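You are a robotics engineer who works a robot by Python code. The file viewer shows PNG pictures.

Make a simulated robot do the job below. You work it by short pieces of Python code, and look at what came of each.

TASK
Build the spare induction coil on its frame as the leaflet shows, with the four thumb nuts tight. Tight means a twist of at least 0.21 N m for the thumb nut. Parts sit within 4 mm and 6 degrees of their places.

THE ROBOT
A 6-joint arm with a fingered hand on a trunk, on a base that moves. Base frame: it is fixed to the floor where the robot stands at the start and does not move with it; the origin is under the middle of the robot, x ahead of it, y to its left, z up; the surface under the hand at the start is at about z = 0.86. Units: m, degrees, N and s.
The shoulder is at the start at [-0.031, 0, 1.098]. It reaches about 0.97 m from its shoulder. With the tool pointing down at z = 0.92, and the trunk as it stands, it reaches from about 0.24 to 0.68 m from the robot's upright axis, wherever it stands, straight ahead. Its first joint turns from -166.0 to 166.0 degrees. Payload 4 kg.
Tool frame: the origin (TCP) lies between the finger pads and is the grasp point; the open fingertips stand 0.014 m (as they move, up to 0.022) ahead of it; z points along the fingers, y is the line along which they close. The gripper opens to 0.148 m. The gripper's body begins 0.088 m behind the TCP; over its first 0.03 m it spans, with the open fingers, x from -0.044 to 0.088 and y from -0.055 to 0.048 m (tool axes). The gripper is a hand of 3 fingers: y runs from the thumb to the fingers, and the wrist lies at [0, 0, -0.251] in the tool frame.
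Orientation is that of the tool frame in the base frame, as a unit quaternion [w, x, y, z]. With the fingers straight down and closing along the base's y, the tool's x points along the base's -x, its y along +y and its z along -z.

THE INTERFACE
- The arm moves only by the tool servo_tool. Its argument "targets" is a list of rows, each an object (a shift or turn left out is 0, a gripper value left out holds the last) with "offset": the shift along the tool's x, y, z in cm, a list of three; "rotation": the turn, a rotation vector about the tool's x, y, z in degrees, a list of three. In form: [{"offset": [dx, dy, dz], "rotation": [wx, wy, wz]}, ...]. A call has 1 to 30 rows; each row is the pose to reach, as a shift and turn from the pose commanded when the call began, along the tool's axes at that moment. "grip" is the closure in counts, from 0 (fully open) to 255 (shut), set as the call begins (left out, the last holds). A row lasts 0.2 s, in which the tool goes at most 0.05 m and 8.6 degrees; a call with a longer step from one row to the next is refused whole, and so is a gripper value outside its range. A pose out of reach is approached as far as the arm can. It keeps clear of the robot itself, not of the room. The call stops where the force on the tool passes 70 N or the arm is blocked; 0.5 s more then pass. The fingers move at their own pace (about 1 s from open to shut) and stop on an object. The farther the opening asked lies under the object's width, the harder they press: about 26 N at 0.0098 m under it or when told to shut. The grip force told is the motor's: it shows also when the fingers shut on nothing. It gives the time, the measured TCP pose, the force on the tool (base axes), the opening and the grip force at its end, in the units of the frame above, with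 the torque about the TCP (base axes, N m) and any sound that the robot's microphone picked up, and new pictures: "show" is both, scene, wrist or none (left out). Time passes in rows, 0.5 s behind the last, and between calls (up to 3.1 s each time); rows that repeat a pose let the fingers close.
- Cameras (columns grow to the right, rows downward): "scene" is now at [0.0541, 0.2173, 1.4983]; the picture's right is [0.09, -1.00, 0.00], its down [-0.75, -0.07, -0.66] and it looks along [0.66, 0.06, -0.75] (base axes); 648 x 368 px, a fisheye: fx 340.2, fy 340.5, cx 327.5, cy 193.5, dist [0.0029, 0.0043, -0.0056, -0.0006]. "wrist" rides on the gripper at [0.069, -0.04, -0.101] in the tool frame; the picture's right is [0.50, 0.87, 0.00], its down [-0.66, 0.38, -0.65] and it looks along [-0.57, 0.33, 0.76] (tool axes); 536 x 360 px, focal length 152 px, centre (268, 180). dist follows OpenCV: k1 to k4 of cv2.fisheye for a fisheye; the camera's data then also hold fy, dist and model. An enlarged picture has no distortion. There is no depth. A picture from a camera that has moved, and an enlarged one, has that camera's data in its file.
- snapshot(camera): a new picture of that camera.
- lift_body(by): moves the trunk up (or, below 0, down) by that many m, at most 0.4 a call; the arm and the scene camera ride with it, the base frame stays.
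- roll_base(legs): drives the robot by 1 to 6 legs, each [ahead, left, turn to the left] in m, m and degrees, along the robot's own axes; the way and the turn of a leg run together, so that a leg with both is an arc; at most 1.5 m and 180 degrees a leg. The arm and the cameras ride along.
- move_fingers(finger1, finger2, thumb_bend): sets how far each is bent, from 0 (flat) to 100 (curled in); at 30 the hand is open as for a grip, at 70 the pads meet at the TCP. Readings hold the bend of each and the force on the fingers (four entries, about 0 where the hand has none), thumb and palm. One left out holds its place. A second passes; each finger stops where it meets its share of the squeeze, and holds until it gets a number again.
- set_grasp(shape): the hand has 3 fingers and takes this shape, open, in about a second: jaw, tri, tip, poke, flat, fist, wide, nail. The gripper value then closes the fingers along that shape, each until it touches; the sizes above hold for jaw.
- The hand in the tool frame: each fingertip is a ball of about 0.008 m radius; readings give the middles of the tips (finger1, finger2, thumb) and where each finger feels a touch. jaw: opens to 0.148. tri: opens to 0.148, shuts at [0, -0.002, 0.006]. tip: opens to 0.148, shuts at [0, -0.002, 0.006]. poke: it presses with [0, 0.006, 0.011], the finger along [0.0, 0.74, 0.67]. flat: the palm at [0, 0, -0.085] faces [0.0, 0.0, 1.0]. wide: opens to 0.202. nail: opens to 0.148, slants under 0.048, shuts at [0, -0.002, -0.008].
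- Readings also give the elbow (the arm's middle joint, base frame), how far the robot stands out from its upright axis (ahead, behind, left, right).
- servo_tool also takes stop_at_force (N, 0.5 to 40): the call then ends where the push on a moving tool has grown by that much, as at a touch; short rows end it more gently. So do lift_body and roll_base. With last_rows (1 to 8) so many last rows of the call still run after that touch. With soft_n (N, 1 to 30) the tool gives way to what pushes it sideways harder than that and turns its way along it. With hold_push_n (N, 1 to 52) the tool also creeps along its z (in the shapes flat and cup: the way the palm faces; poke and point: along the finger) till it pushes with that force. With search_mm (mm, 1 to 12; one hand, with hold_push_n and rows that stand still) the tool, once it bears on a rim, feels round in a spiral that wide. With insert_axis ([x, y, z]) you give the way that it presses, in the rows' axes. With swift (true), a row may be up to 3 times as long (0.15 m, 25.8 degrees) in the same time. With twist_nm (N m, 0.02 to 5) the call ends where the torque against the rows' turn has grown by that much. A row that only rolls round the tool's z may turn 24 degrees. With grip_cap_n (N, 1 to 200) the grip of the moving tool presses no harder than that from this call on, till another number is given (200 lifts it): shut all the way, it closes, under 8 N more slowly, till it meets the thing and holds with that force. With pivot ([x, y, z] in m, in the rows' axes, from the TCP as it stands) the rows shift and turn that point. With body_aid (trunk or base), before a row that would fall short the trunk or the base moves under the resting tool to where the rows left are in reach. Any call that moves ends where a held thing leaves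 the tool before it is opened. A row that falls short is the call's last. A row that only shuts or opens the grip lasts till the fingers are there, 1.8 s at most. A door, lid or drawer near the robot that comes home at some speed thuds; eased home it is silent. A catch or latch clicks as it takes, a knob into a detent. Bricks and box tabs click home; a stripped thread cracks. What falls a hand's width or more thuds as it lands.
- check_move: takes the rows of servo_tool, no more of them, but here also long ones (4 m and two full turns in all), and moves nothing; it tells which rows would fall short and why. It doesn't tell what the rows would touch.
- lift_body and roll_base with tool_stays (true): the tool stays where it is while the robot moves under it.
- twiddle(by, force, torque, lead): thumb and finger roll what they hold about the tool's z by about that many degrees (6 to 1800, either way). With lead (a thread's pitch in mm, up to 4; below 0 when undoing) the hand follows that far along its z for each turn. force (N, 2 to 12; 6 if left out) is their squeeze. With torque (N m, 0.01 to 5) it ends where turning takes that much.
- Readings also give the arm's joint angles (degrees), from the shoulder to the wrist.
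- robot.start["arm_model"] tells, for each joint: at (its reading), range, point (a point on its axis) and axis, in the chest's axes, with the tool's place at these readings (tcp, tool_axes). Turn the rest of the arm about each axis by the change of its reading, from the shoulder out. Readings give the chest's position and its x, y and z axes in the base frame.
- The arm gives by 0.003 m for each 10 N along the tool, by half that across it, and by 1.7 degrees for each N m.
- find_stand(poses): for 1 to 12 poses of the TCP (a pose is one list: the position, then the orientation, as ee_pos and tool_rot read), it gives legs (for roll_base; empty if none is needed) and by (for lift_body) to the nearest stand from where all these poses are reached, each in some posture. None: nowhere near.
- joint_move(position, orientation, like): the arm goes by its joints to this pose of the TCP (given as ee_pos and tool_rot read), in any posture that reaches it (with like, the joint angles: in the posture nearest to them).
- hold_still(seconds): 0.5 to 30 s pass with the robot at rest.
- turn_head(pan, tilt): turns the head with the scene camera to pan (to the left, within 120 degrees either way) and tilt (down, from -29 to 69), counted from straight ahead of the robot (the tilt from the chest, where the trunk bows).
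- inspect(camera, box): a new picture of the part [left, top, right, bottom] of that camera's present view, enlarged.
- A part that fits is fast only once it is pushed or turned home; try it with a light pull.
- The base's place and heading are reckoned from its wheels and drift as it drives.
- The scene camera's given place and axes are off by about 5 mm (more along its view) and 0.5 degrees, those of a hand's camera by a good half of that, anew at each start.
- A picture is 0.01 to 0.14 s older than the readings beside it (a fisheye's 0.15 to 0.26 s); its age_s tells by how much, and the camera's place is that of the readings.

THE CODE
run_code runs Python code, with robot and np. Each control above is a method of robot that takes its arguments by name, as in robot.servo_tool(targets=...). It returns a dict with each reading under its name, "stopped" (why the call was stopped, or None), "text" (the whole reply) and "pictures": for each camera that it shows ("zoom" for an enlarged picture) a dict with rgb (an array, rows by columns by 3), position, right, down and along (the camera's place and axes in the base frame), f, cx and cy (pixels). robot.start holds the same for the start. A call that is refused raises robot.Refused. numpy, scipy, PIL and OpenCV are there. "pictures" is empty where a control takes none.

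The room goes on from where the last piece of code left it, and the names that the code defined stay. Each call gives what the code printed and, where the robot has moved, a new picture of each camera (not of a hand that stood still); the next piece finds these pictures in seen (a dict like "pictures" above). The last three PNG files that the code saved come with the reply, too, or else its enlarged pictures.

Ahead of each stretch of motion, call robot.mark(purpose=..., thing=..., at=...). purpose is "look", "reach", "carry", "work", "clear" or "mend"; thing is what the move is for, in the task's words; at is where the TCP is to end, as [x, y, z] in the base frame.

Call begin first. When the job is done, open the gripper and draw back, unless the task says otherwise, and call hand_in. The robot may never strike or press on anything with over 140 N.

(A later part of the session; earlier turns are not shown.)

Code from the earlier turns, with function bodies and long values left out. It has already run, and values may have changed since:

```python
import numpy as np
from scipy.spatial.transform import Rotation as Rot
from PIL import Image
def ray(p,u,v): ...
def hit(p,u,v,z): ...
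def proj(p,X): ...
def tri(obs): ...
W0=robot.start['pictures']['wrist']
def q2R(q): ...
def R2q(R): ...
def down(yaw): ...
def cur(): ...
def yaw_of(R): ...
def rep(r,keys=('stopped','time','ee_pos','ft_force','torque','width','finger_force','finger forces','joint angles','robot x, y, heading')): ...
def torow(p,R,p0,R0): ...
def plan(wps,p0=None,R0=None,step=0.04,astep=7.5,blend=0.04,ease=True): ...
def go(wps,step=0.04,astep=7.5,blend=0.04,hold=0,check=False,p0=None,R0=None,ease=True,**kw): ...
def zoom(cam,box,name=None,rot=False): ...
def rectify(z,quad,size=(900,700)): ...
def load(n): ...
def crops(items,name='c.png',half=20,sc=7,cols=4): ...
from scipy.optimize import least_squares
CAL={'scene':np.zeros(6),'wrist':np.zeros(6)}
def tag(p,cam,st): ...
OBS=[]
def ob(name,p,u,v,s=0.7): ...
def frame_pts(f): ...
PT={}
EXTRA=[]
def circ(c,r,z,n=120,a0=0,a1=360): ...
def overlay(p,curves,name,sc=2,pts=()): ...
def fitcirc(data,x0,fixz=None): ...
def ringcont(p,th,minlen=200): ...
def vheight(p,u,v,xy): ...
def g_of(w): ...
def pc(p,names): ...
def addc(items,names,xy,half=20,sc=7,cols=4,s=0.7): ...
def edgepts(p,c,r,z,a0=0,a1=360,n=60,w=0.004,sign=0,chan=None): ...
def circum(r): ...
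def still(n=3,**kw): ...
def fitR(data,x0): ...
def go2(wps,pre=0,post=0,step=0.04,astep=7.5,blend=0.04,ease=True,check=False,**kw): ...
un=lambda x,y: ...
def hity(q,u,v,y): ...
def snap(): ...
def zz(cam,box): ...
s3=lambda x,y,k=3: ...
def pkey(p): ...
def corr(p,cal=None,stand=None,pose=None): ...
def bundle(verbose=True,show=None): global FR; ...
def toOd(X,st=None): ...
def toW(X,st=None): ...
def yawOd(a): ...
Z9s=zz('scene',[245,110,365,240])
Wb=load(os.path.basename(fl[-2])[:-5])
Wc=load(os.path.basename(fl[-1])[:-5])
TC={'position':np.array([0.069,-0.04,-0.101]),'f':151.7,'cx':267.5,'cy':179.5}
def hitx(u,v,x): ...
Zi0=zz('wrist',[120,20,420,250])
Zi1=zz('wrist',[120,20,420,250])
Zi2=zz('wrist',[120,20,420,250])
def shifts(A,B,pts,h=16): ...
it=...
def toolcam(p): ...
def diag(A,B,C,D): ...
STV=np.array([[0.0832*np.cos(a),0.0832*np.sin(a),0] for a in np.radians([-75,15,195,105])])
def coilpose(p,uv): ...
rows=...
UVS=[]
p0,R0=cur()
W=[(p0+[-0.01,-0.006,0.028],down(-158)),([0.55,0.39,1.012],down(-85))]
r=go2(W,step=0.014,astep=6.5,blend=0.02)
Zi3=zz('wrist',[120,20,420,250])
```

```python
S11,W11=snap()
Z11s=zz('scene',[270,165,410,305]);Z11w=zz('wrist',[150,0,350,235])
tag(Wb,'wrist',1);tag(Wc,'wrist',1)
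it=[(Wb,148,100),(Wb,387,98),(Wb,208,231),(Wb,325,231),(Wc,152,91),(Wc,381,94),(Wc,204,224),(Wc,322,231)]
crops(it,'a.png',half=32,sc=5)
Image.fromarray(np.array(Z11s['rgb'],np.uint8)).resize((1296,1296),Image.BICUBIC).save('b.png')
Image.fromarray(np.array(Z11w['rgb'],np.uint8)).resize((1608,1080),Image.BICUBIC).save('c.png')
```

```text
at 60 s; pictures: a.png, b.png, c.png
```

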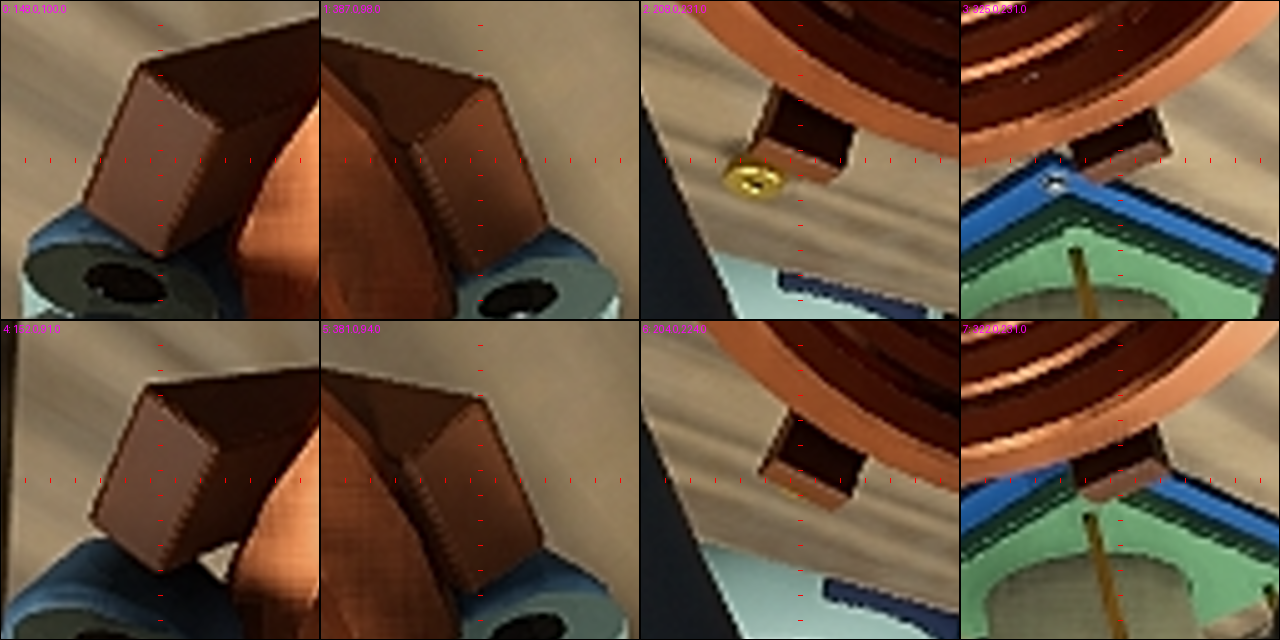

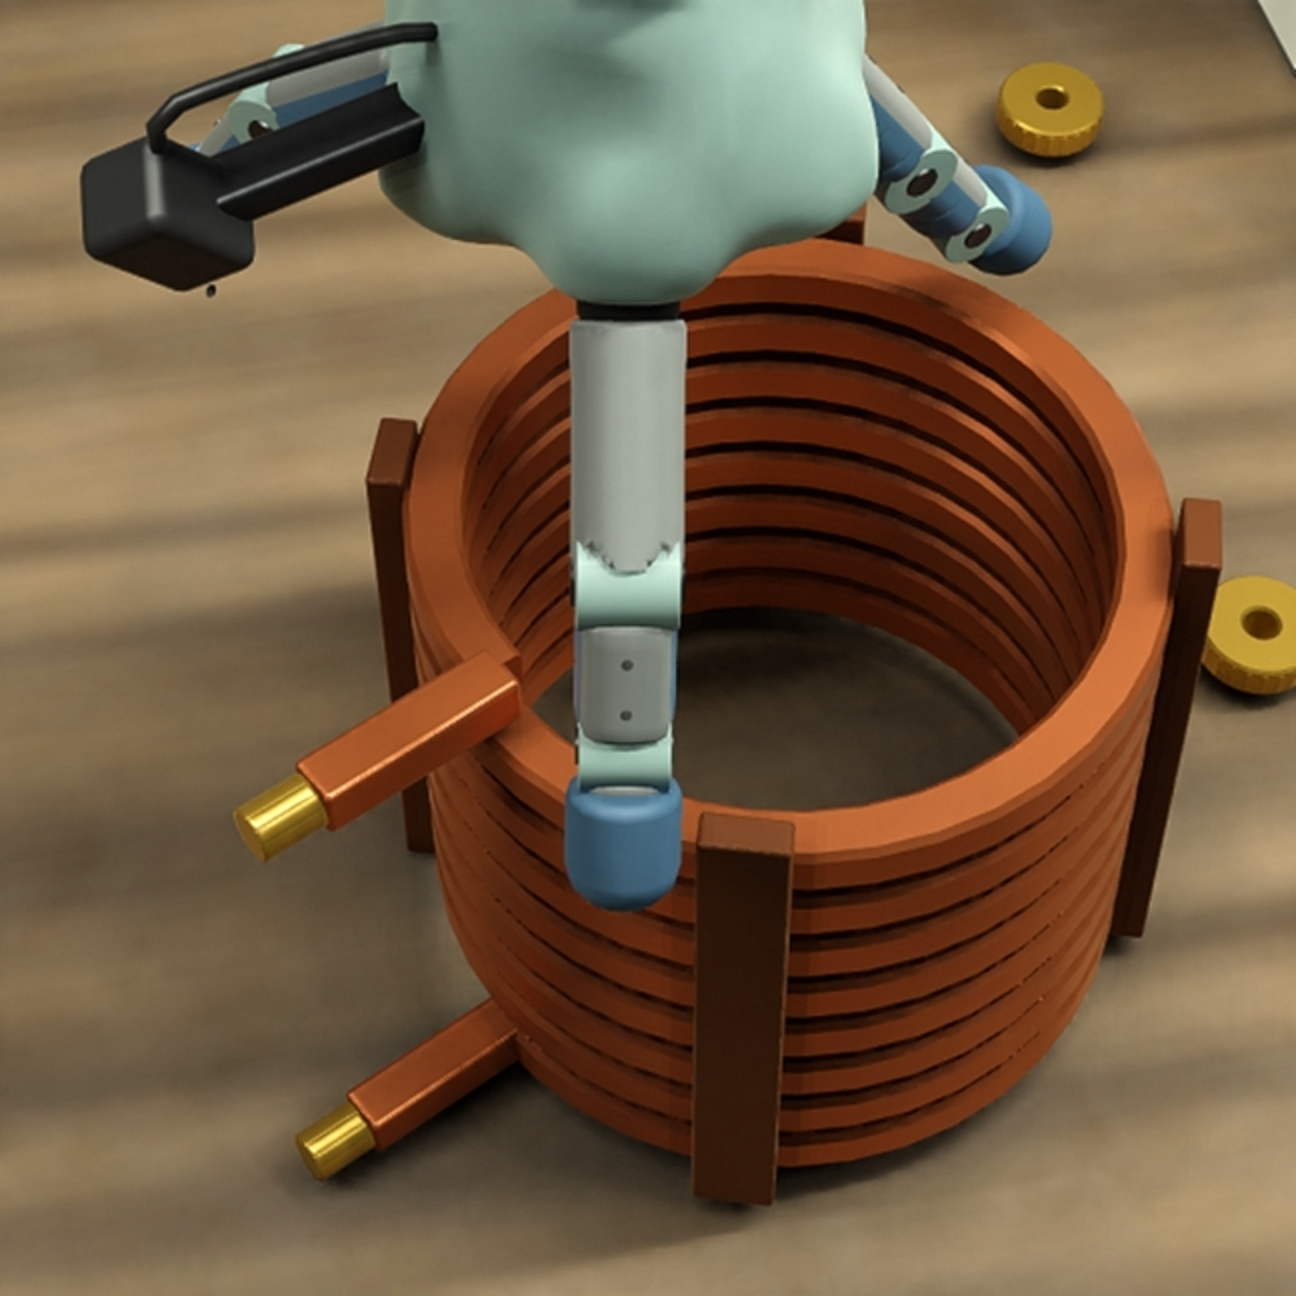

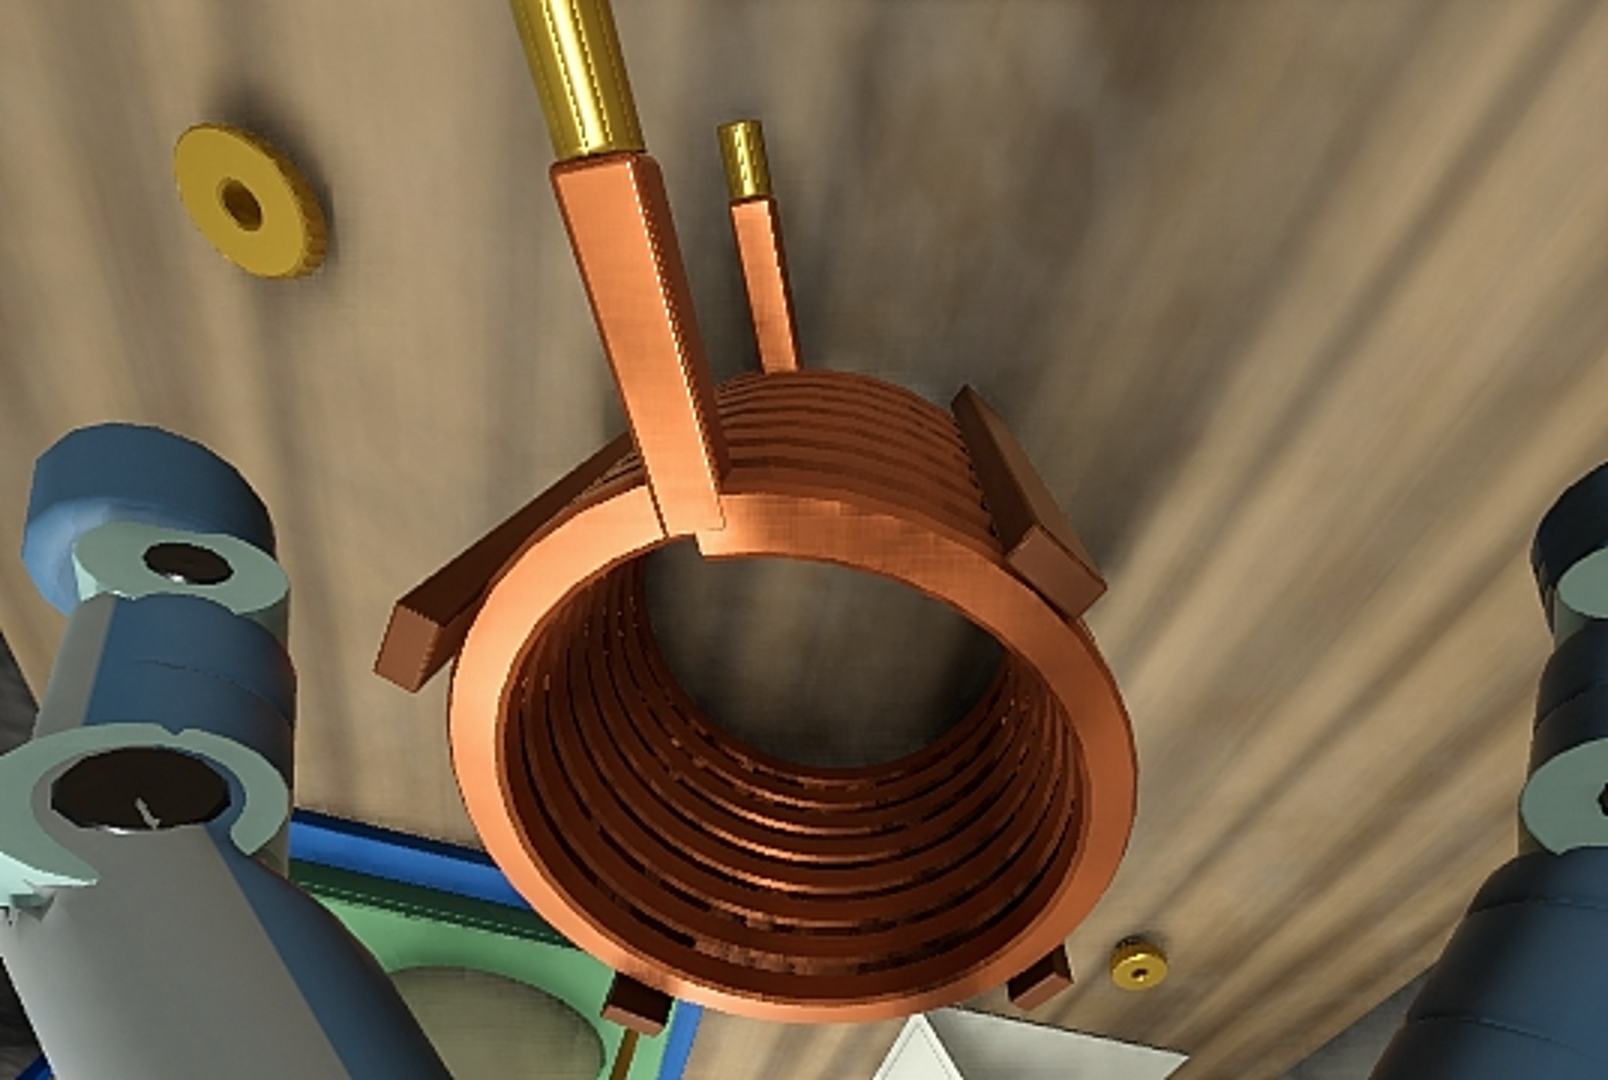

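```python
rows=[[diag((142,64),(222,128),(162,258),(83,206)),diag((491,80),(415,143),(473,274),(550,224)),(795,160),(1128,160)],
[diag((147,385),(219,447),(162,574),(90,520)),diag((483,397),(404,460),(468,596),(545,543)),(807,486),(1125,481)]]
for j,row in enumerate(rows):
    uv=np.array([[it[4*j+i][1]+(row[i][0]-320*i-160)/5,it[4*j+i][2]+(row[i][1]-320*j-160)/5] for i in range(4)])
    coilpose(it[4*j][0],uv)
# thumb joints in first grip: scene sees one side face, wrist the other
pg=np.array([0.6866,0.467,0.9809]);Rgq=down(-159.9)
def totool(q,p,R):
    q=dict(q);q['position']=R.inv().apply(q['position']-p)
    for k in('right','down','along'): q[k]=R.inv().apply(q[k])
    return q
qs=totool(corr(Z9s),toW(pg),Rgq);qw=toolcam(Wb);print(qs['position'])
def hx(q,u,v,x): d=ray(q,u,v);o=q['position'];return o+d*(x-o[0])/d[0]
for w in(0.008,0.0095,0.011):
    print(w,'mid',hx(qs,*s3(325,550,2),-w),hx(qw,132,169.5,w),'dist',hx(qs,*s3(272,663,2),-w),hx(qw,141.3,124.6,w))
print('cap outline',[hx(qs,*s3(u,v,2),0).round(4) for u,v in[(213,680),(215,725),(235,746),(262,751),(292,738),(304,700)]])
```

```text
top centre [ -0.3   0.  -22. ] rot [ 0.06 -0.2   0.34] top z at f1,f2,th [-21.8 -22.2 -22.1] res 0.6
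top centre [ -0.2  -3.3 -17.7] rot [-3.44 -0.48  0.96] top z at f1,f2,th [-19.3 -20.2 -13.6] res 0.3
[-0.5118 -0.085  -0.5148]
0.008 mid [-0.008  -0.0709 -0.0516] [ 0.008  -0.0681 -0.0533] dist [-0.008  -0.086  -0.0227] [ 0.008  -0.0817 -0.0227]
0.0095 mid [-0.0095 -0.0709 -0.053 ] [ 0.0095 -0.0674 -0.0545] dist [-0.0095 -0.086  -0.0241] [ 0.0095 -0.0806 -0.0247]
0.011 mid [-0.011  -0.071  -0.0544] [ 0.011  -0.0667 -0.0557] dist [-0.011  -0.086  -0.0256] [ 0.011  -0.0796 -0.0267]
cap outline [array([ 0.    , -0.0989, -0.0131]), array([ 0.    , -0.1006,  0.0004]), array([ 0.    , -0.0974,  0.0079]), array([ 0.    , -0.0919,  0.0111]), array([ 0.    , -0.085 ,  0.0088]), array([ 0.    , -0.0808, -0.0021])]
at 60 s; pictures: none, as the robot has not moved
```

```python
for n,a,b in[('dA',(408,648),(746,835)),('dB',(633,1017),(1201,534)),('dC',(1040,993),None),('dD',(1057,572),(392,452))]:
    ob(n,Z11w,*s3(*a),1)
    if b: ob(n,Z11s,*s3(*b,2),1)
ob('n1',Z11w,*s3(240,204),1);ob('n3',Z11w,*s3(1139,973));ob('n3',Z11s,*s3(1051,97,2),1);ob('n2',Z11s,*s3(1260,622,2),1)
PT['dC']=hit(corr(Z11w),*s3(1040,993),1.001)
EXTRA.append(lambda P,f:[(P['dA'][2]-P['dB'][2])/0.0005,(P['dC'][2]-P['dD'][2])/0.0005,(P['dC'][2]-P['dB'][2])/0.0005])
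bundle(show=['dA','dB','dC','dD','n1','n2','n3'])
P=np.array([PT[k] for k in('dA','dB','dC','dD')]);cc=P.mean(0);print(cc,np.linalg.norm((P-cc)[:,:2],axis=1),np.degrees(np.arctan2(*(P-cc)[:,[1,0]].T)),toOd(cc))
qw=toolcam(W0)
for n,a,b in[('open .082',(148,167),(157,126)),('.043',(155,171),(208,149)),('shut',(187,177),(238,160)),('inside',(154,170),(193,139))]: print(n,hx(qw,*a,0.007),hx(qw,*b,0.007))
print('knuckle edge',hx(qw,169,181,0.007),hx(qw,209,178,0.007),hx(qw,130,172,0.007),hx(qw,180,175,0.007))
```

```text
cal {'scene': (array([ 0.14, -0.4 , -0.01]), array([ 2. ,  4.9, -0.6])), 'wrist': (array([ 0.06, -0.06,  0.  ]), array([-0.9,  0.7, -1.7]))}
frame [0.517  0.0267 0.2707 0.1039 0.1141 0.8775 0.0819 0.0818 1.0759 0.8934] 15.51
stands {0: (array([0., 0.]), np.float64(0.0)), 1: (array([ 0.0002, -0.0019]), np.float64(0.11))}
dA [0.467  0.3583 1.0077] [0.0008 0.0009 0.0023]
dB [0.5442 0.2702 1.0075] [0.001  0.0009 0.0023]
dC [0.6273 0.3494 1.0076] [0.0019 0.0016 0.0024]
dD [0.551  0.4347 1.0077] [0.0012 0.0009 0.0024]
n1 [0.3618 0.3596 0.8788] [0.0006 0.0006 0.0022]
n2 [0.6159 0.2303 0.8786] [0.0006 0.0006 0.0022]
n3 [0.7963 0.2777 0.8787] [0.001  0.0009 0.0023]
rms 0.57 [(25, 'tNL', array([-2.9,  0.8])), (81, 'n2', array([1.2, 2.9])), (84, 'dB', array([0.1, 3. ]))]
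[0.5474 0.3532 1.0076] [0.0805 0.0831 0.08   0.0816] [176.3118 -92.1803  -2.6623  87.4761] [0.5478 0.354  1.0076]
open .082 [ 0.007  -0.0649 -0.0482] [ 0.007  -0.0771 -0.0165]
.043 [ 0.007  -0.0617 -0.049 ] [ 0.007  -0.0475 -0.0167]
shut [ 0.007  -0.0492 -0.0457] [ 0.007  -0.0273 -0.0141]
inside [ 0.007  -0.0623 -0.0487] [ 0.007  -0.058  -0.0134]
knuckle edge [ 0.007  -0.0546 -0.0518] [ 0.007  -0.0397 -0.0409] [ 0.007  -0.0684 -0.054 ] [ 0.007  -0.0523 -0.0461]
at 60 s; pictures: none, as the robot has not moved
```

```python
OBS[:]=[o for o in OBS if o[0] not in('dA','dB','dC','dD')];EXTRA.pop()
for k in('dA','dB','dC','dD'): PT.pop(k)
Z12s=zz('scene',[270,165,410,305]);Z12w=zz('wrist',[150,0,350,235])
Image.fromarray(np.array(Z12s['rgb'],np.uint8)).resize((1296,1296),Image.BICUBIC).save('b.png')
Image.fromarray(np.array(Z12w['rgb'],np.uint8)).resize((1608,1080),Image.BICUBIC).save('c.png')
```

```text
at 60 s; pictures: b.png, c.png
```

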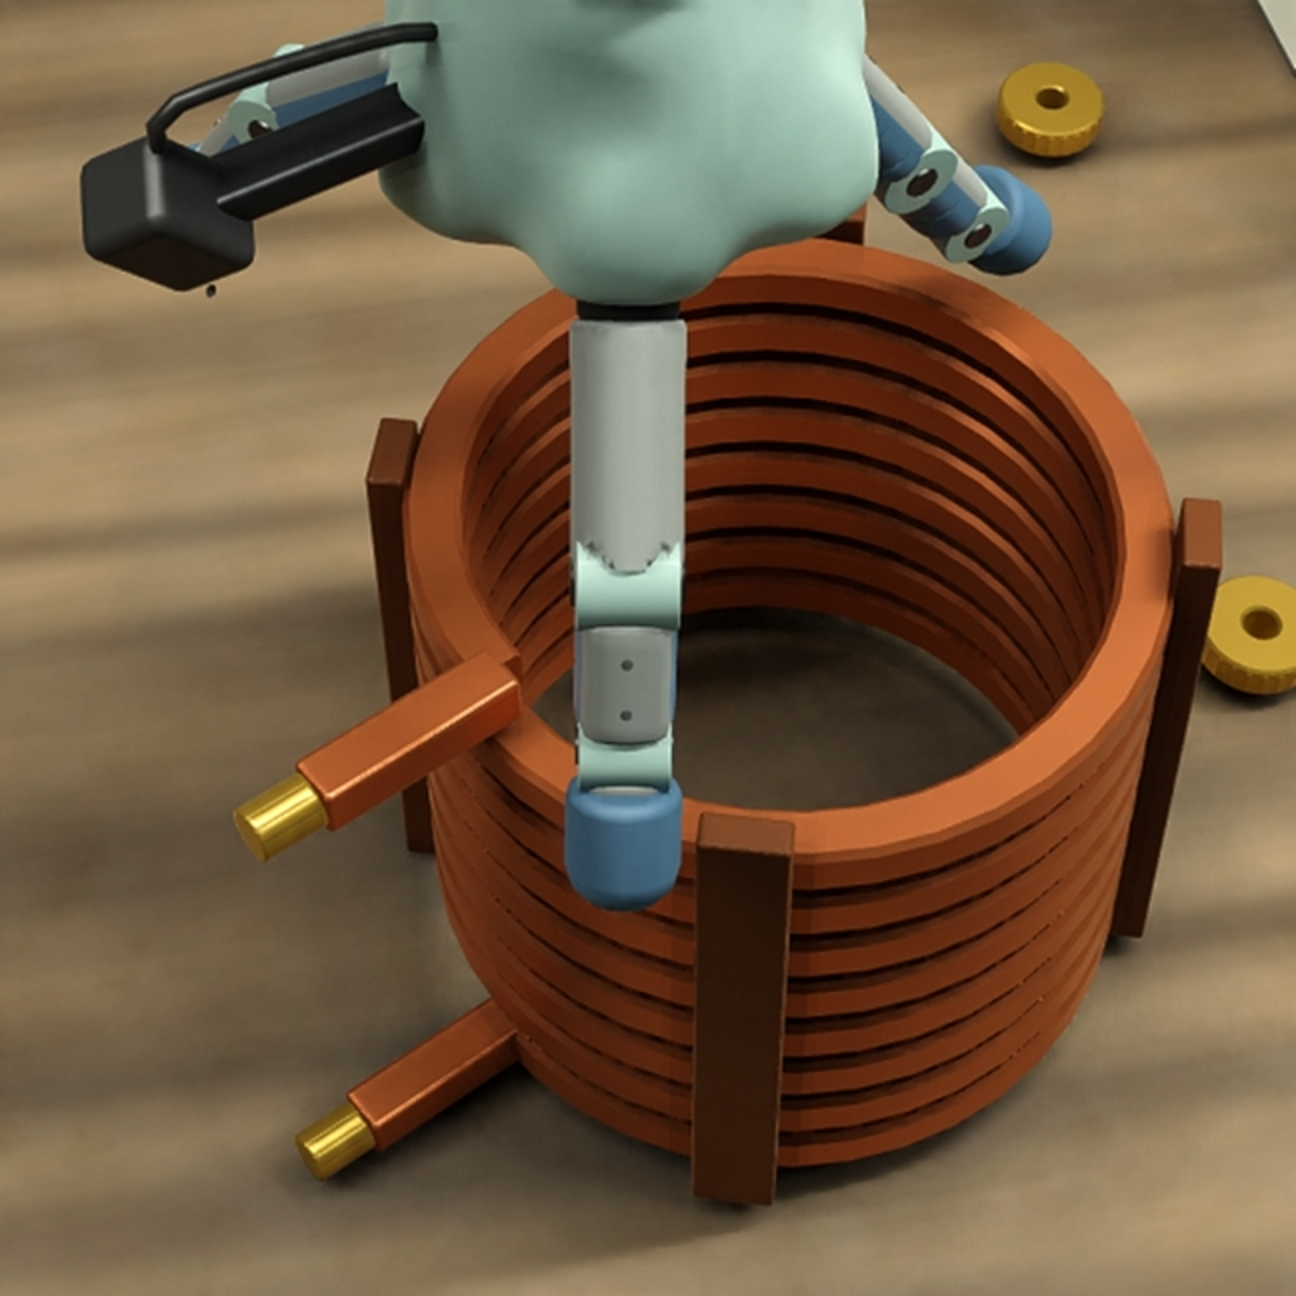

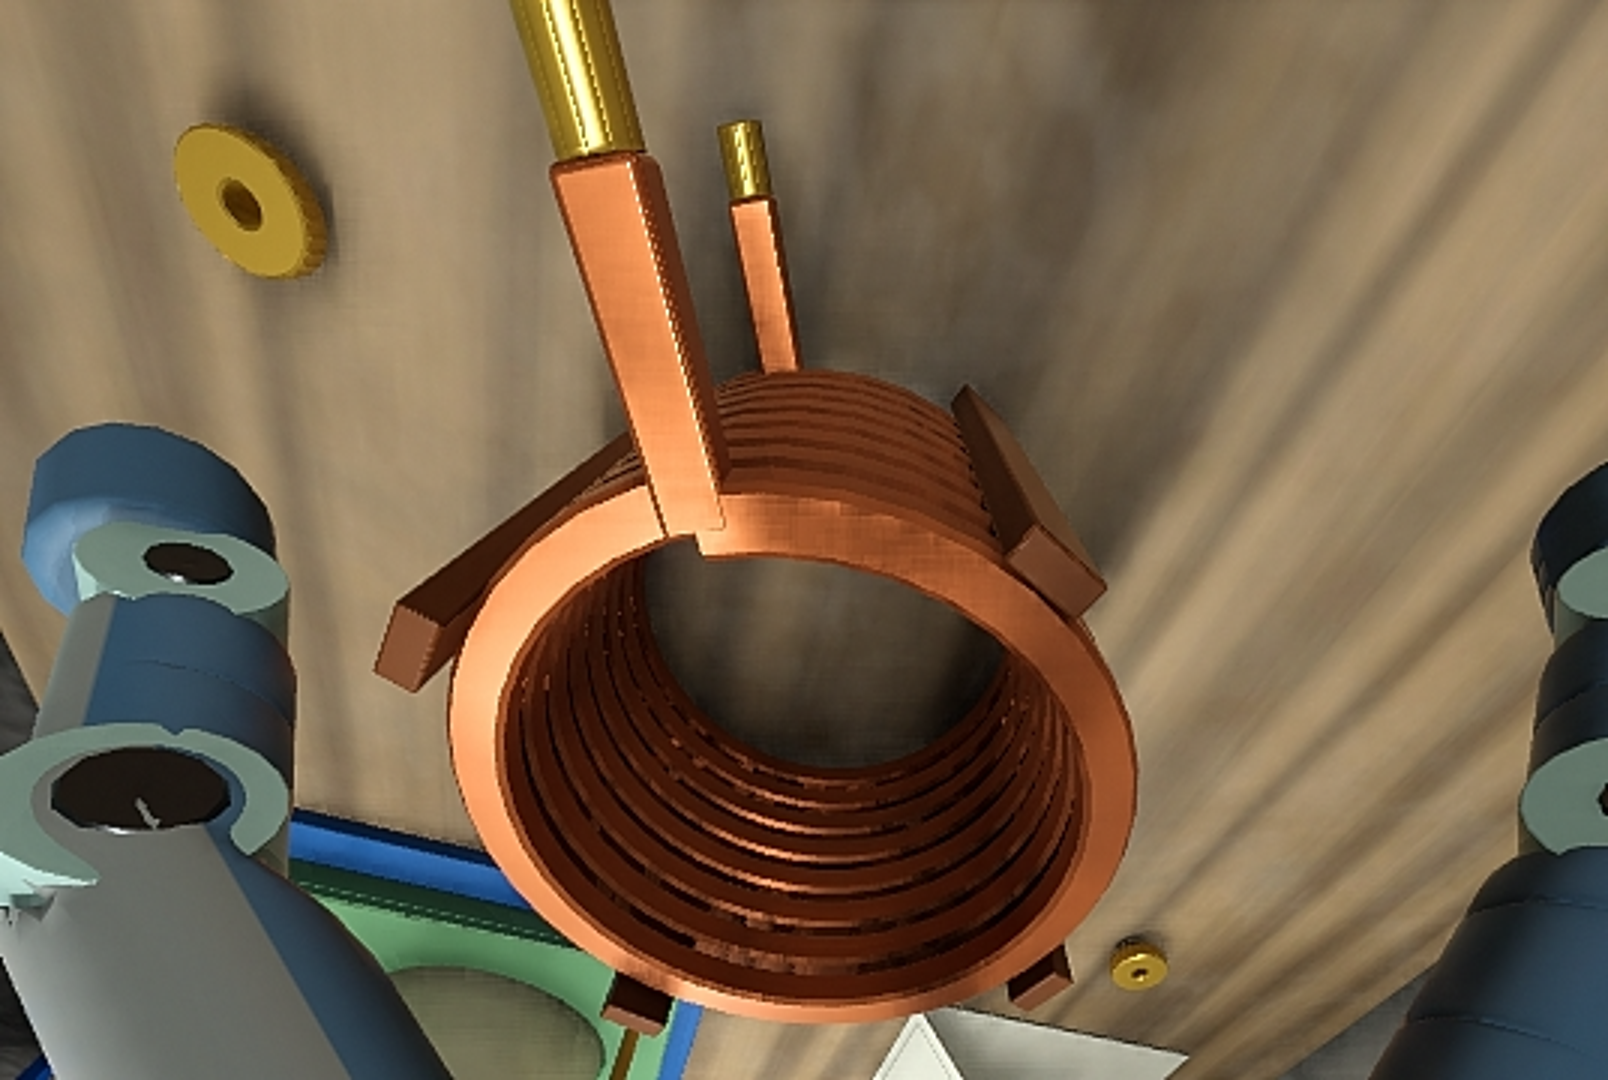

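```python
def coilfit(obs,x0):
    """obs: (pic,local point,u,v); local: x along lead, z=0 at stave tops"""
    Q=[(corr(p),np.array(l),u,v) for p,l,u,v in obs]
    f=lambda x:np.concatenate([(proj(q,Rot.from_rotvec(x[3:]).apply(l)+x[:3])[0]-[u,v])/q['f']*1000 for q,l,u,v in Q])
    r=least_squares(f,x0,x_scale=0.01);x=r.x;M=Rot.from_rotvec(x[3:]).as_matrix()
    print('top centre',x[:3],'lead az %.1f'%np.degrees(np.arctan2(M[1,0],M[0,0])),'axis',M[:,2].round(3),'res mrad',r.fun.round(1));return x
sv=lambda a,r=0.0832,z=0:[r*np.cos(np.radians(a)),r*np.sin(np.radians(a)),z]
ow=[(Z12w,sv(45),*s3(408,648)),(Z12w,sv(135),*s3(633,1017)),(Z12w,sv(225),*s3(1040,993)),(Z12w,sv(315),*s3(1057,572))]
os_=[(Z12s,sv(45),*s3(746,835,2)),(Z12s,sv(135),*s3(1201,534,2)),(Z12s,sv(315),*s3(392,452,2)),(Z12s,sv(45,0.087,-0.137),*s3(734,1200,2))]
x0=[0.547,0.353,1.0,0,0,np.radians(132)]
x=coilfit(ow,x0);coilfit(os_,x0);x=coilfit(ow+os_,x0)
```

```text
top centre [0.5484 0.3505 1.0034] lead az 132.0 axis [-0.002 -0.002  1.   ] res mrad [-0.5 -1.7  0.8  1.2  1.  -1.1 -0.7  1.5]
top centre [0.5501 0.3528 1.0045] lead az 131.2 axis [0.042 0.035 0.998] res mrad [-0.1 -0.1  0.3 -0.1  0.   0.3 -0.2 -0.1]
top centre [0.5486 0.3507 1.0035] lead az 131.9 axis [0.004 0.004 1.   ] res mrad [-0.8 -1.   0.3  3.2  1.3 -2.6  2.3  0.8  5.1  6.4  3.   4.4  2.6  1.8 -1.8 -2.7]
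at 60 s; pictures: none, as the robot has not moved
```

```python
c=toOd([0.5484,0.3505,1.002]);Rc=down(yawOd(-58))
p0,R0=cur()
robot.mark(purpose='mend',thing='coil',at=[c[0],c[1],0.92])
r=go2([([0.549,0.372,1.04],down(-72))],step=0.02);assert not r['stopped']
r=go2([([c[0],c[1],1.03],Rc),([c[0],c[1],0.972],Rc)],step=0.012,astep=4,blend=0.01,grip=250);print(r['fingertips'])
Zk0=zz('wrist',[110,20,430,260])
```

```text
stopped: None | time: 60.6 | ee_pos: [0.5501, 0.371, 1.0368] | ft_force: [-0.1, 0.7, 0.4] | torque: [0.05, 0.04, 0.05] | width: 0.1475 | finger_force: 0.0 | finger forces: [0.0, 0.1, 0.0, 0.1, 0.0, 0.0] | joint angles: [-27.3, 15.7, 0.0, 95.8, -4.8, 61.0, 11.0] | robot x, y, heading: [0.1215, 0.1587, -0.2] | yaw -71.9 z-axis [-0.002 -0.003 -1.   ]
    joints allow a turn about the tool's z of : [160.0, -180.0]
stopped: None | time: 63.1 | ee_pos: [0.5478, 0.352, 0.9746] | ft_force: [-1.0, -0.7, -0.8] | torque: [0.0, 0.0, 0.01] | width: 0.0795 | finger_force: 0.1 | finger forces: [0.0, 0.0, 0.1, 0.0, 0.0, 0.0] | joint angles: [-24.7, 18.8, 0.0, 102.5, -4.9, 51.0, -4.7] | robot x, y, heading: [0.1216, 0.1587, -0.2] | yaw -58.2 z-axis [-0.004 -0.003 -1.   ]
    joints allow a turn about the tool's z of : [170.0, -160.0]
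[[0.0357, 0.0212, 0.0064], [-0.0373, 0.0213, 0.0063], [-0.0001, -0.0529, 0.0062]]
at 63 s; pictures: scene, wrist, 106_zoom.png
```

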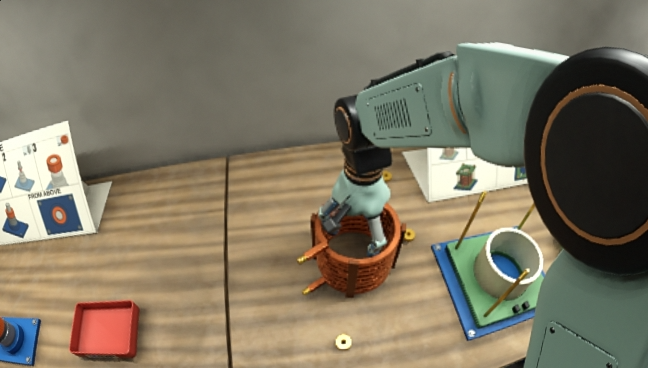

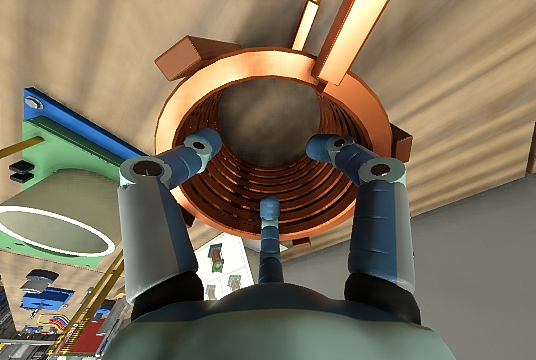

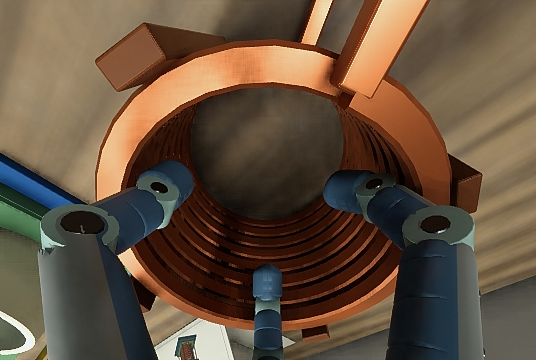

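```python
r=still(2,grip=255);print(r['fingertips'],r['bend'],r['shape'])
```

```text
stopped: None | time: 66.1 | ee_pos: [0.5477, 0.3521, 0.9747] | ft_force: [0.3, -0.1, 0.1] | torque: [-0.01, -0.01, -0.01] | width: 0.0 | finger_force: 26.0 | finger forces: [0.0, 0.0, 0.1, 0.1, 0.0, 0.1] | joint angles: [-24.7, 18.9, 0.0, 102.3, -4.9, 51.2, -4.7] | robot x, y, heading: [0.1215, 0.1587, -0.2] | yaw -58.2 z-axis [-0.004 -0.003 -1.   ]
    mean force : [0.0, -0.25, -0.18]
    joints allow a turn about the tool's z of : [170.0, -160.0]
[[0.0048, 0.0015, 0.0065], [-0.0046, 0.0019, 0.0057], [-0.0007, -0.0059, 0.005]] [71.0, 71.0, 71.0] jaw
at 66 s; pictures: scene, wrist
```

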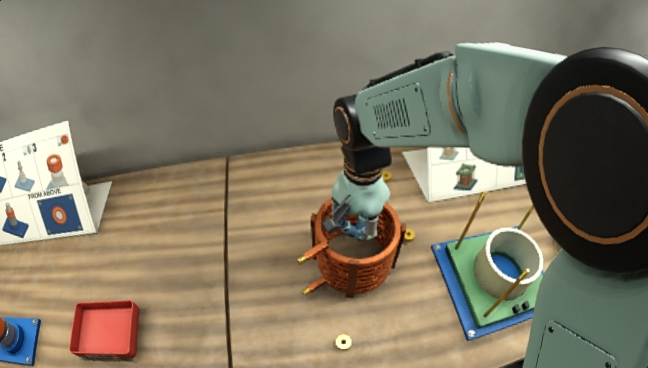

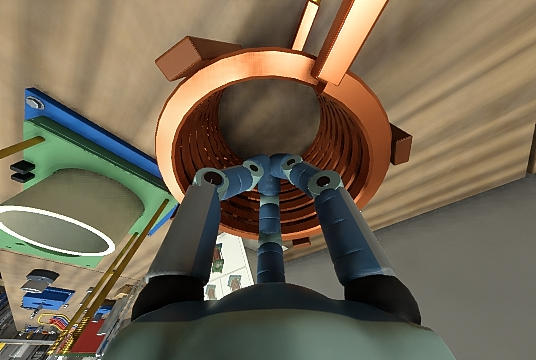

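```python
Zk1=zz('wrist',[110,20,430,260])
it=[(Zk1,128,60),(Zk1,468,195),(Zk1,315,335),(Zk1,145,298)];crops(it,'a.png',half=45,sc=4,cols=2)
```

```text
at 66 s; pictures: a.png
```

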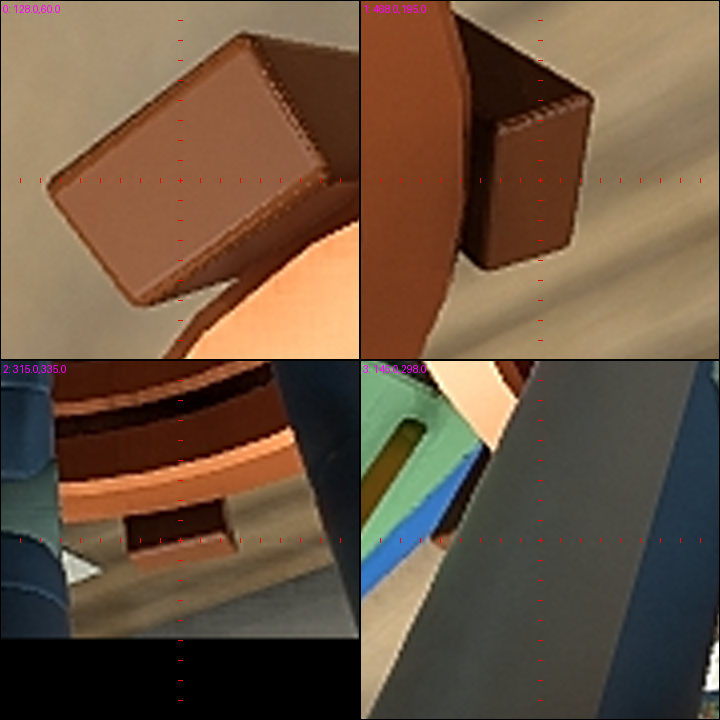

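```python
def cp(i,xy,half,sc,cols):
    T=2*half*sc;return it[i][1]+(xy[0]-(i%cols)*T-T/2)/sc,it[i][2]+(xy[1]-(i//cols)*T-T/2)/sc
uv=[cp(0,diag((245,33),(331,178),(141,306),(46,187)),45,4,2),cp(1,diag((594,95),(570,246),(484,270),(494,124)),45,4,2),cp(2,(183,552),45,4,2)]
q=corr(Zk1)
for z in(1.000,1.002,1.004):
    P=np.array([hit(q,*a,z) for a in uv]);m=(P[0]+P[2])/2;print(z,m,np.linalg.norm(P-m,axis=1),np.degrees(np.arctan2(*(P-m)[:,[1,0]].T)))
P=np.array([hit(q,*a,1.002) for a in uv]);c=toOd((P[0]+P[2])/2);print(c,cur()[0])
```

```text
1.0 [0.5504 0.3493 1.    ] [0.0856 0.0856 0.0856] [177.0431  86.9616  -2.9569]
1.002 [0.5485 0.3503 1.002 ] [0.0834 0.0834 0.0834] [177.0431  86.9616  -2.9569]
1.004 [0.5467 0.3513 1.004 ] [0.0812 0.0812 0.0812] [177.0431  86.9616  -2.9569]
[0.549  0.3511 1.002 ] [0.5477 0.3521 0.9747]
at 66 s; pictures: none, as the robot has not moved
```

```python
r=go2([([c[0],c[1],0.921],Rc)],step=0.008,stop_at_force=6,ease=False)
assert not r['stopped']
r=rep(robot.move_fingers(finger1=52,finger2=52,thumb_bend=52));print(r['fingertips'],r['bend'])
z=zz('scene',[290,175,420,305])
```

```text
stopped: None | time: 68.6 | ee_pos: [0.5503, 0.3491, 0.9198] | ft_force: [-0.3, -0.2, 0.3] | torque: [-0.02, 0.01, -0.01] | width: 0.0 | finger_force: 26.1 | finger forces: [0.1, 0.0, 0.0, 0.0, 0.0, 0.0] | joint angles: [-24.1, 23.7, 0.0, 104.8, -5.7, 43.5, -4.3] | robot x, y, heading: [0.1215, 0.1587, -0.2] | yaw -58.1 z-axis [ 0.003 -0.006 -1.   ]
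    joints allow a turn about the tool's z of : [170.0, -160.0]
stopped: None | time: 69.8 | ee_pos: [0.55, 0.3508, 0.9201] | ft_force: [0.8, 3.6, 0.1] | torque: [-0.11, 0.19, 0.06] | width: 0.0459 | finger_force: 7.9 | finger forces: [0.0, 7.8, 0.0, 0.0, 8.2, 0.0] | joint angles: [-24.1, 23.8, 0.0, 104.7, -5.7, 43.6, -4.3] | robot x, y, heading: [0.1216, 0.1587, -0.2] | yaw -58.1 z-axis [ 0.003 -0.006 -1.   ]
    mean force : [0.23, 0.26, 0.02]
    touch : [None, [-0.0559, 0.0328, -0.0424], [0.0001, -0.0722, -0.0448]]
[[0.0275, 0.0148, 0.0057], [-0.0261, 0.0141, 0.0051], [-0.0004, -0.0394, 0.0063]] [58.0, 59.0, 53.0]
at 70 s; pictures: scene, wrist, 113_zoom.png
```

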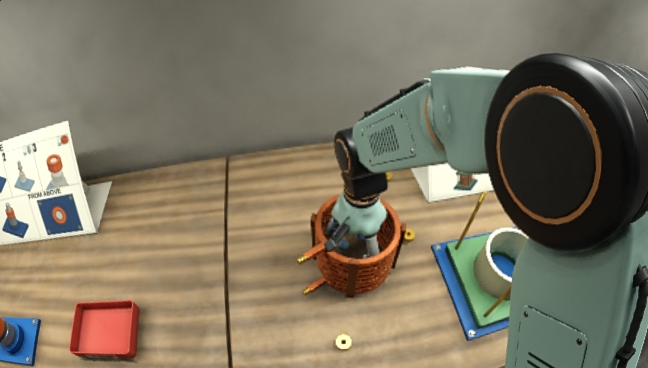

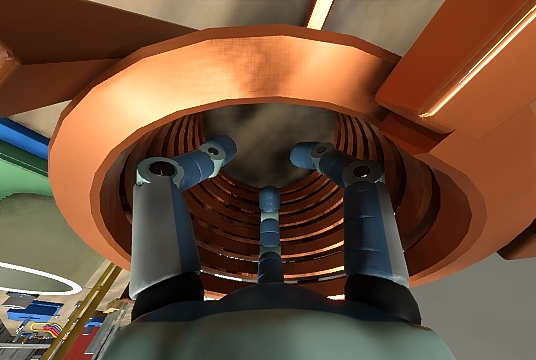

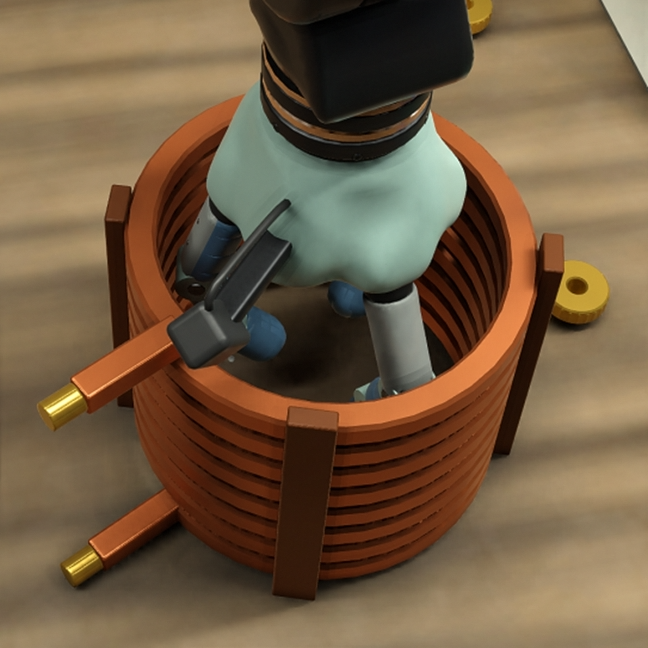

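```python
r=rep(robot.move_fingers(finger1=46,finger2=46,thumb_bend=46));print(r['fingertips'],r['bend'])
```

```text
stopped: None | time: 70.7 | ee_pos: [0.5513, 0.3512, 0.9201] | ft_force: [2.7, 4.4, 0.4] | torque: [0.01, -0.16, 0.01] | width: 0.053 | finger_force: 46.3 | finger forces: [24.2, 24.5, 0.0, 0.0, 44.3, 0.0] | joint angles: [-24.2, 23.7, 0.0, 104.9, -5.9, 43.0, -4.0] | robot x, y, heading: [0.1215, 0.1587, -0.2] | yaw -58.1 z-axis [ 0.01  -0.003 -1.   ]
    mean force : [1.64, 3.62, -0.22]
    touch : [[0.0576, 0.0331, -0.0433], [-0.0556, 0.0319, -0.0419], [0.0002, -0.0726, -0.046]]
[[0.0312, 0.0159, 0.0073], [-0.0285, 0.0144, 0.0071], [0.0004, -0.0448, 0.0073]] [55.0, 57.0, 51.0]
at 71 s; pictures: scene, wrist
```

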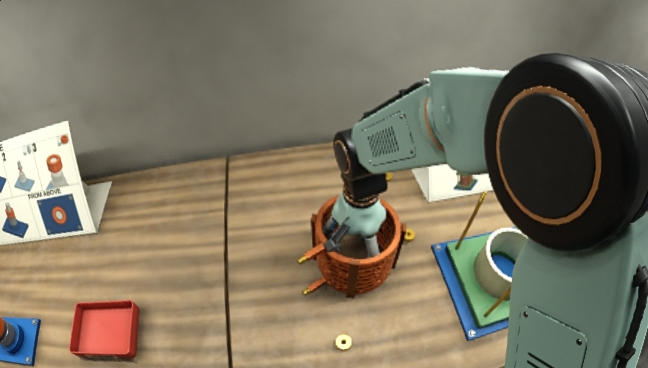

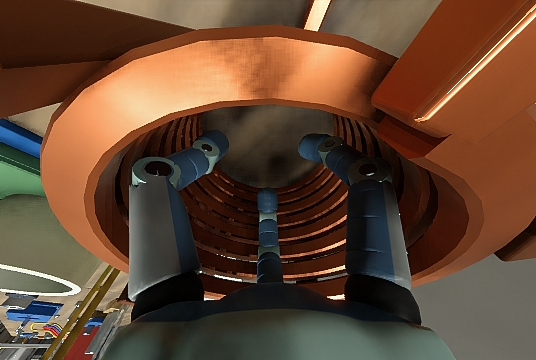

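```python
r=rep(robot.move_fingers(finger1=41,finger2=41));print(r['fingertips'],r['bend'])
Zk2=zz('wrist',[0,0,536,360])
p0,R0=cur()
robot.mark(purpose='carry',thing='coil',at=[0.517,0.027,0.95])
r=go2([(p0+[0,0,0.018],Rc)],step=0.006,post=3);print(r['fingertips'],r['bend'])
Zk3=zz('wrist',[0,0,536,360])
```

```text
stopped: None | time: 71.8 | ee_pos: [0.5516, 0.3511, 0.9201] | ft_force: [3.6, 3.5, -0.1] | torque: [0.17, -0.33, 0.0] | width: 0.0605 | finger_force: 44.9 | finger forces: [24.4, 23.7, 0.0, 0.0, 41.3, 0.0] | joint angles: [-24.2, 23.5, 0.0, 105.3, -5.9, 42.3, -4.0] | robot x, y, heading: [0.1215, 0.1587, -0.2] | yaw -58.2 z-axis [ 0.018 -0.001 -1.   ]
    mean force : [2.92, 3.51, -0.11]
    touch : [[0.058, 0.0316, -0.042], [-0.0556, 0.031, -0.0417], [-0.0003, -0.0736, -0.0464]]
[[0.0405, 0.0206, 0.0116], [-0.0379, 0.0174, 0.0116], [-0.0003, -0.0429, 0.0051]] [48.0, 50.0, 50.0]
stopped: None | time: 73.4 | ee_pos: [0.5511, 0.3505, 0.9326] | ft_force: [-0.1, 0.1, -15.9] | torque: [0.03, -0.13, 0.02] | width: 0.0625 | finger_force: 39.8 | finger forces: [21.3, 24.1, 0.0, 0.0, 34.0, 0.1] | joint angles: [-23.9, 22.8, 0.0, 103.8, -4.8, 45.9, -5.3] | robot x, y, heading: [0.1215, 0.1587, -0.2] | yaw -58.0 z-axis [-0.011 -0.003 -1.   ]
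    mean force : [-0.25, -0.15, -16.52]
    touch : [[0.057, 0.0333, -0.0417], [-0.055, 0.0311, -0.0415], [0.0003, -0.0745, -0.0461]]
    joints allow a turn about the tool's z of : [170.0, -160.0]
[[0.0394, 0.0214, 0.0114], [-0.036, 0.0155, 0.0114], [-0.0008, -0.0448, 0.0056]] [49.0, 52.0, 49.0]
at 73 s; pictures: scene, wrist, 118_zoom.png, 120_zoom.png
```

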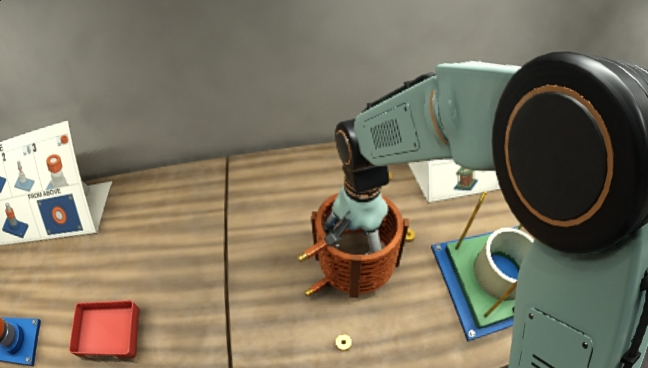

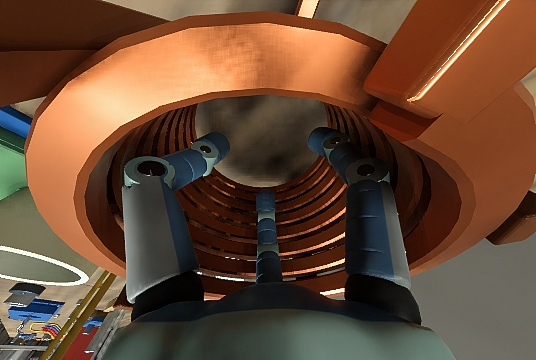

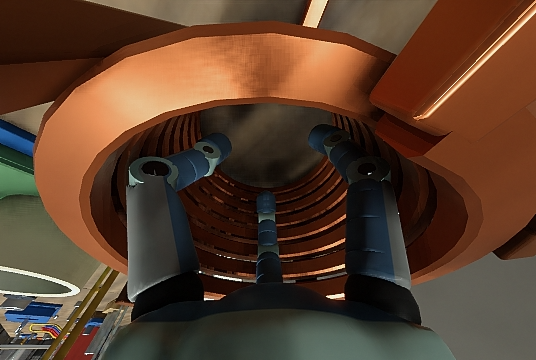

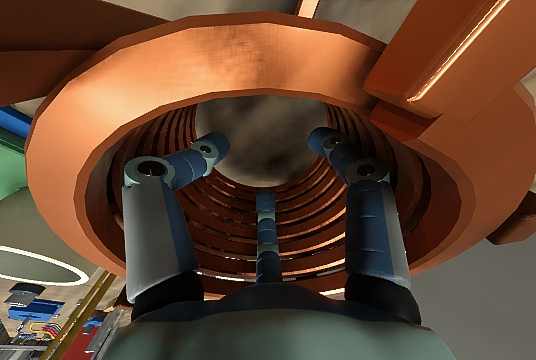

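```python
r=rep(robot.hold_still(seconds=2.5));print(r['fingertips'],r['bend'])
Zk4=zz('wrist',[0,0,536,360])
pts=[(375,90),(410,100),(445,120),(495,235),(150,120),(40,150),(230,275),(300,230)]
print(shifts(Zk3,Zk4,pts,h=12))
```

```text
stopped: None | time: 75.9 | ee_pos: [0.5511, 0.3506, 0.9325] | ft_force: [0.3, 0.3, -16.3] | torque: [0.02, -0.18, -0.01] | width: 0.0625 | finger_force: 39.4 | finger forces: [21.4, 24.3, 0.0, 0.0, 34.1, 0.0] | joint angles: [-23.9, 22.8, 0.0, 103.8, -4.8, 45.9, -5.3] | robot x, y, heading: [0.1215, 0.1587, -0.2] | yaw -58.0 z-axis [-0.011 -0.003 -1.   ]
    mean force : [0.04, -0.05, -16.82]
    touch : [[0.0573, 0.033, -0.0422], [-0.0551, 0.0315, -0.0419], [-0.0002, -0.0751, -0.0479]]
[[0.0394, 0.0214, 0.0114], [-0.036, 0.0155, 0.0114], [-0.0008, -0.0448, 0.0056]] [49.0, 52.0, 49.0]
[(0, 0, 1.0), (0, 0, 0.99), (0, 0, 0.99), (0, 0, 1.0), (0, 0, 1.0), (0, 0, 1.0), (0, 0, 1.0), (0, 0, 1.0)]
at 76 s; pictures: scene, wrist, 123_zoom.png
```

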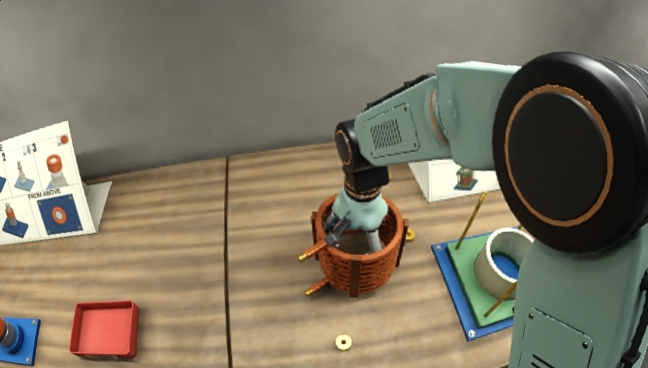

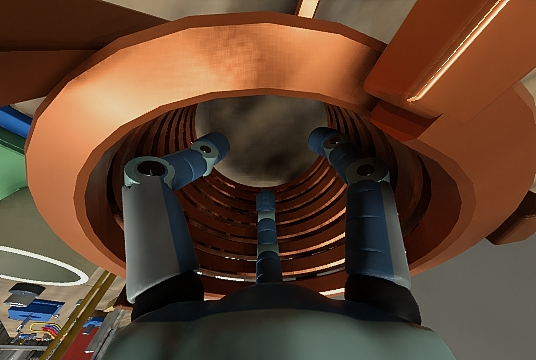

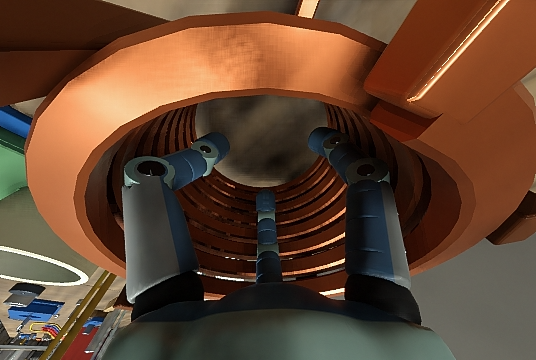

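```python
Zk5=zz('scene',[290,175,420,305])
Image.fromarray(np.array(Zk5['rgb'],np.uint8)).resize((1296,1296),Image.BICUBIC).save('b.png')
Image.fromarray(np.array(Zk4['rgb'],np.uint8)).resize((1608,1080),Image.BICUBIC).save('c.png')
```

```text
at 76 s; pictures: b.png, c.png
```

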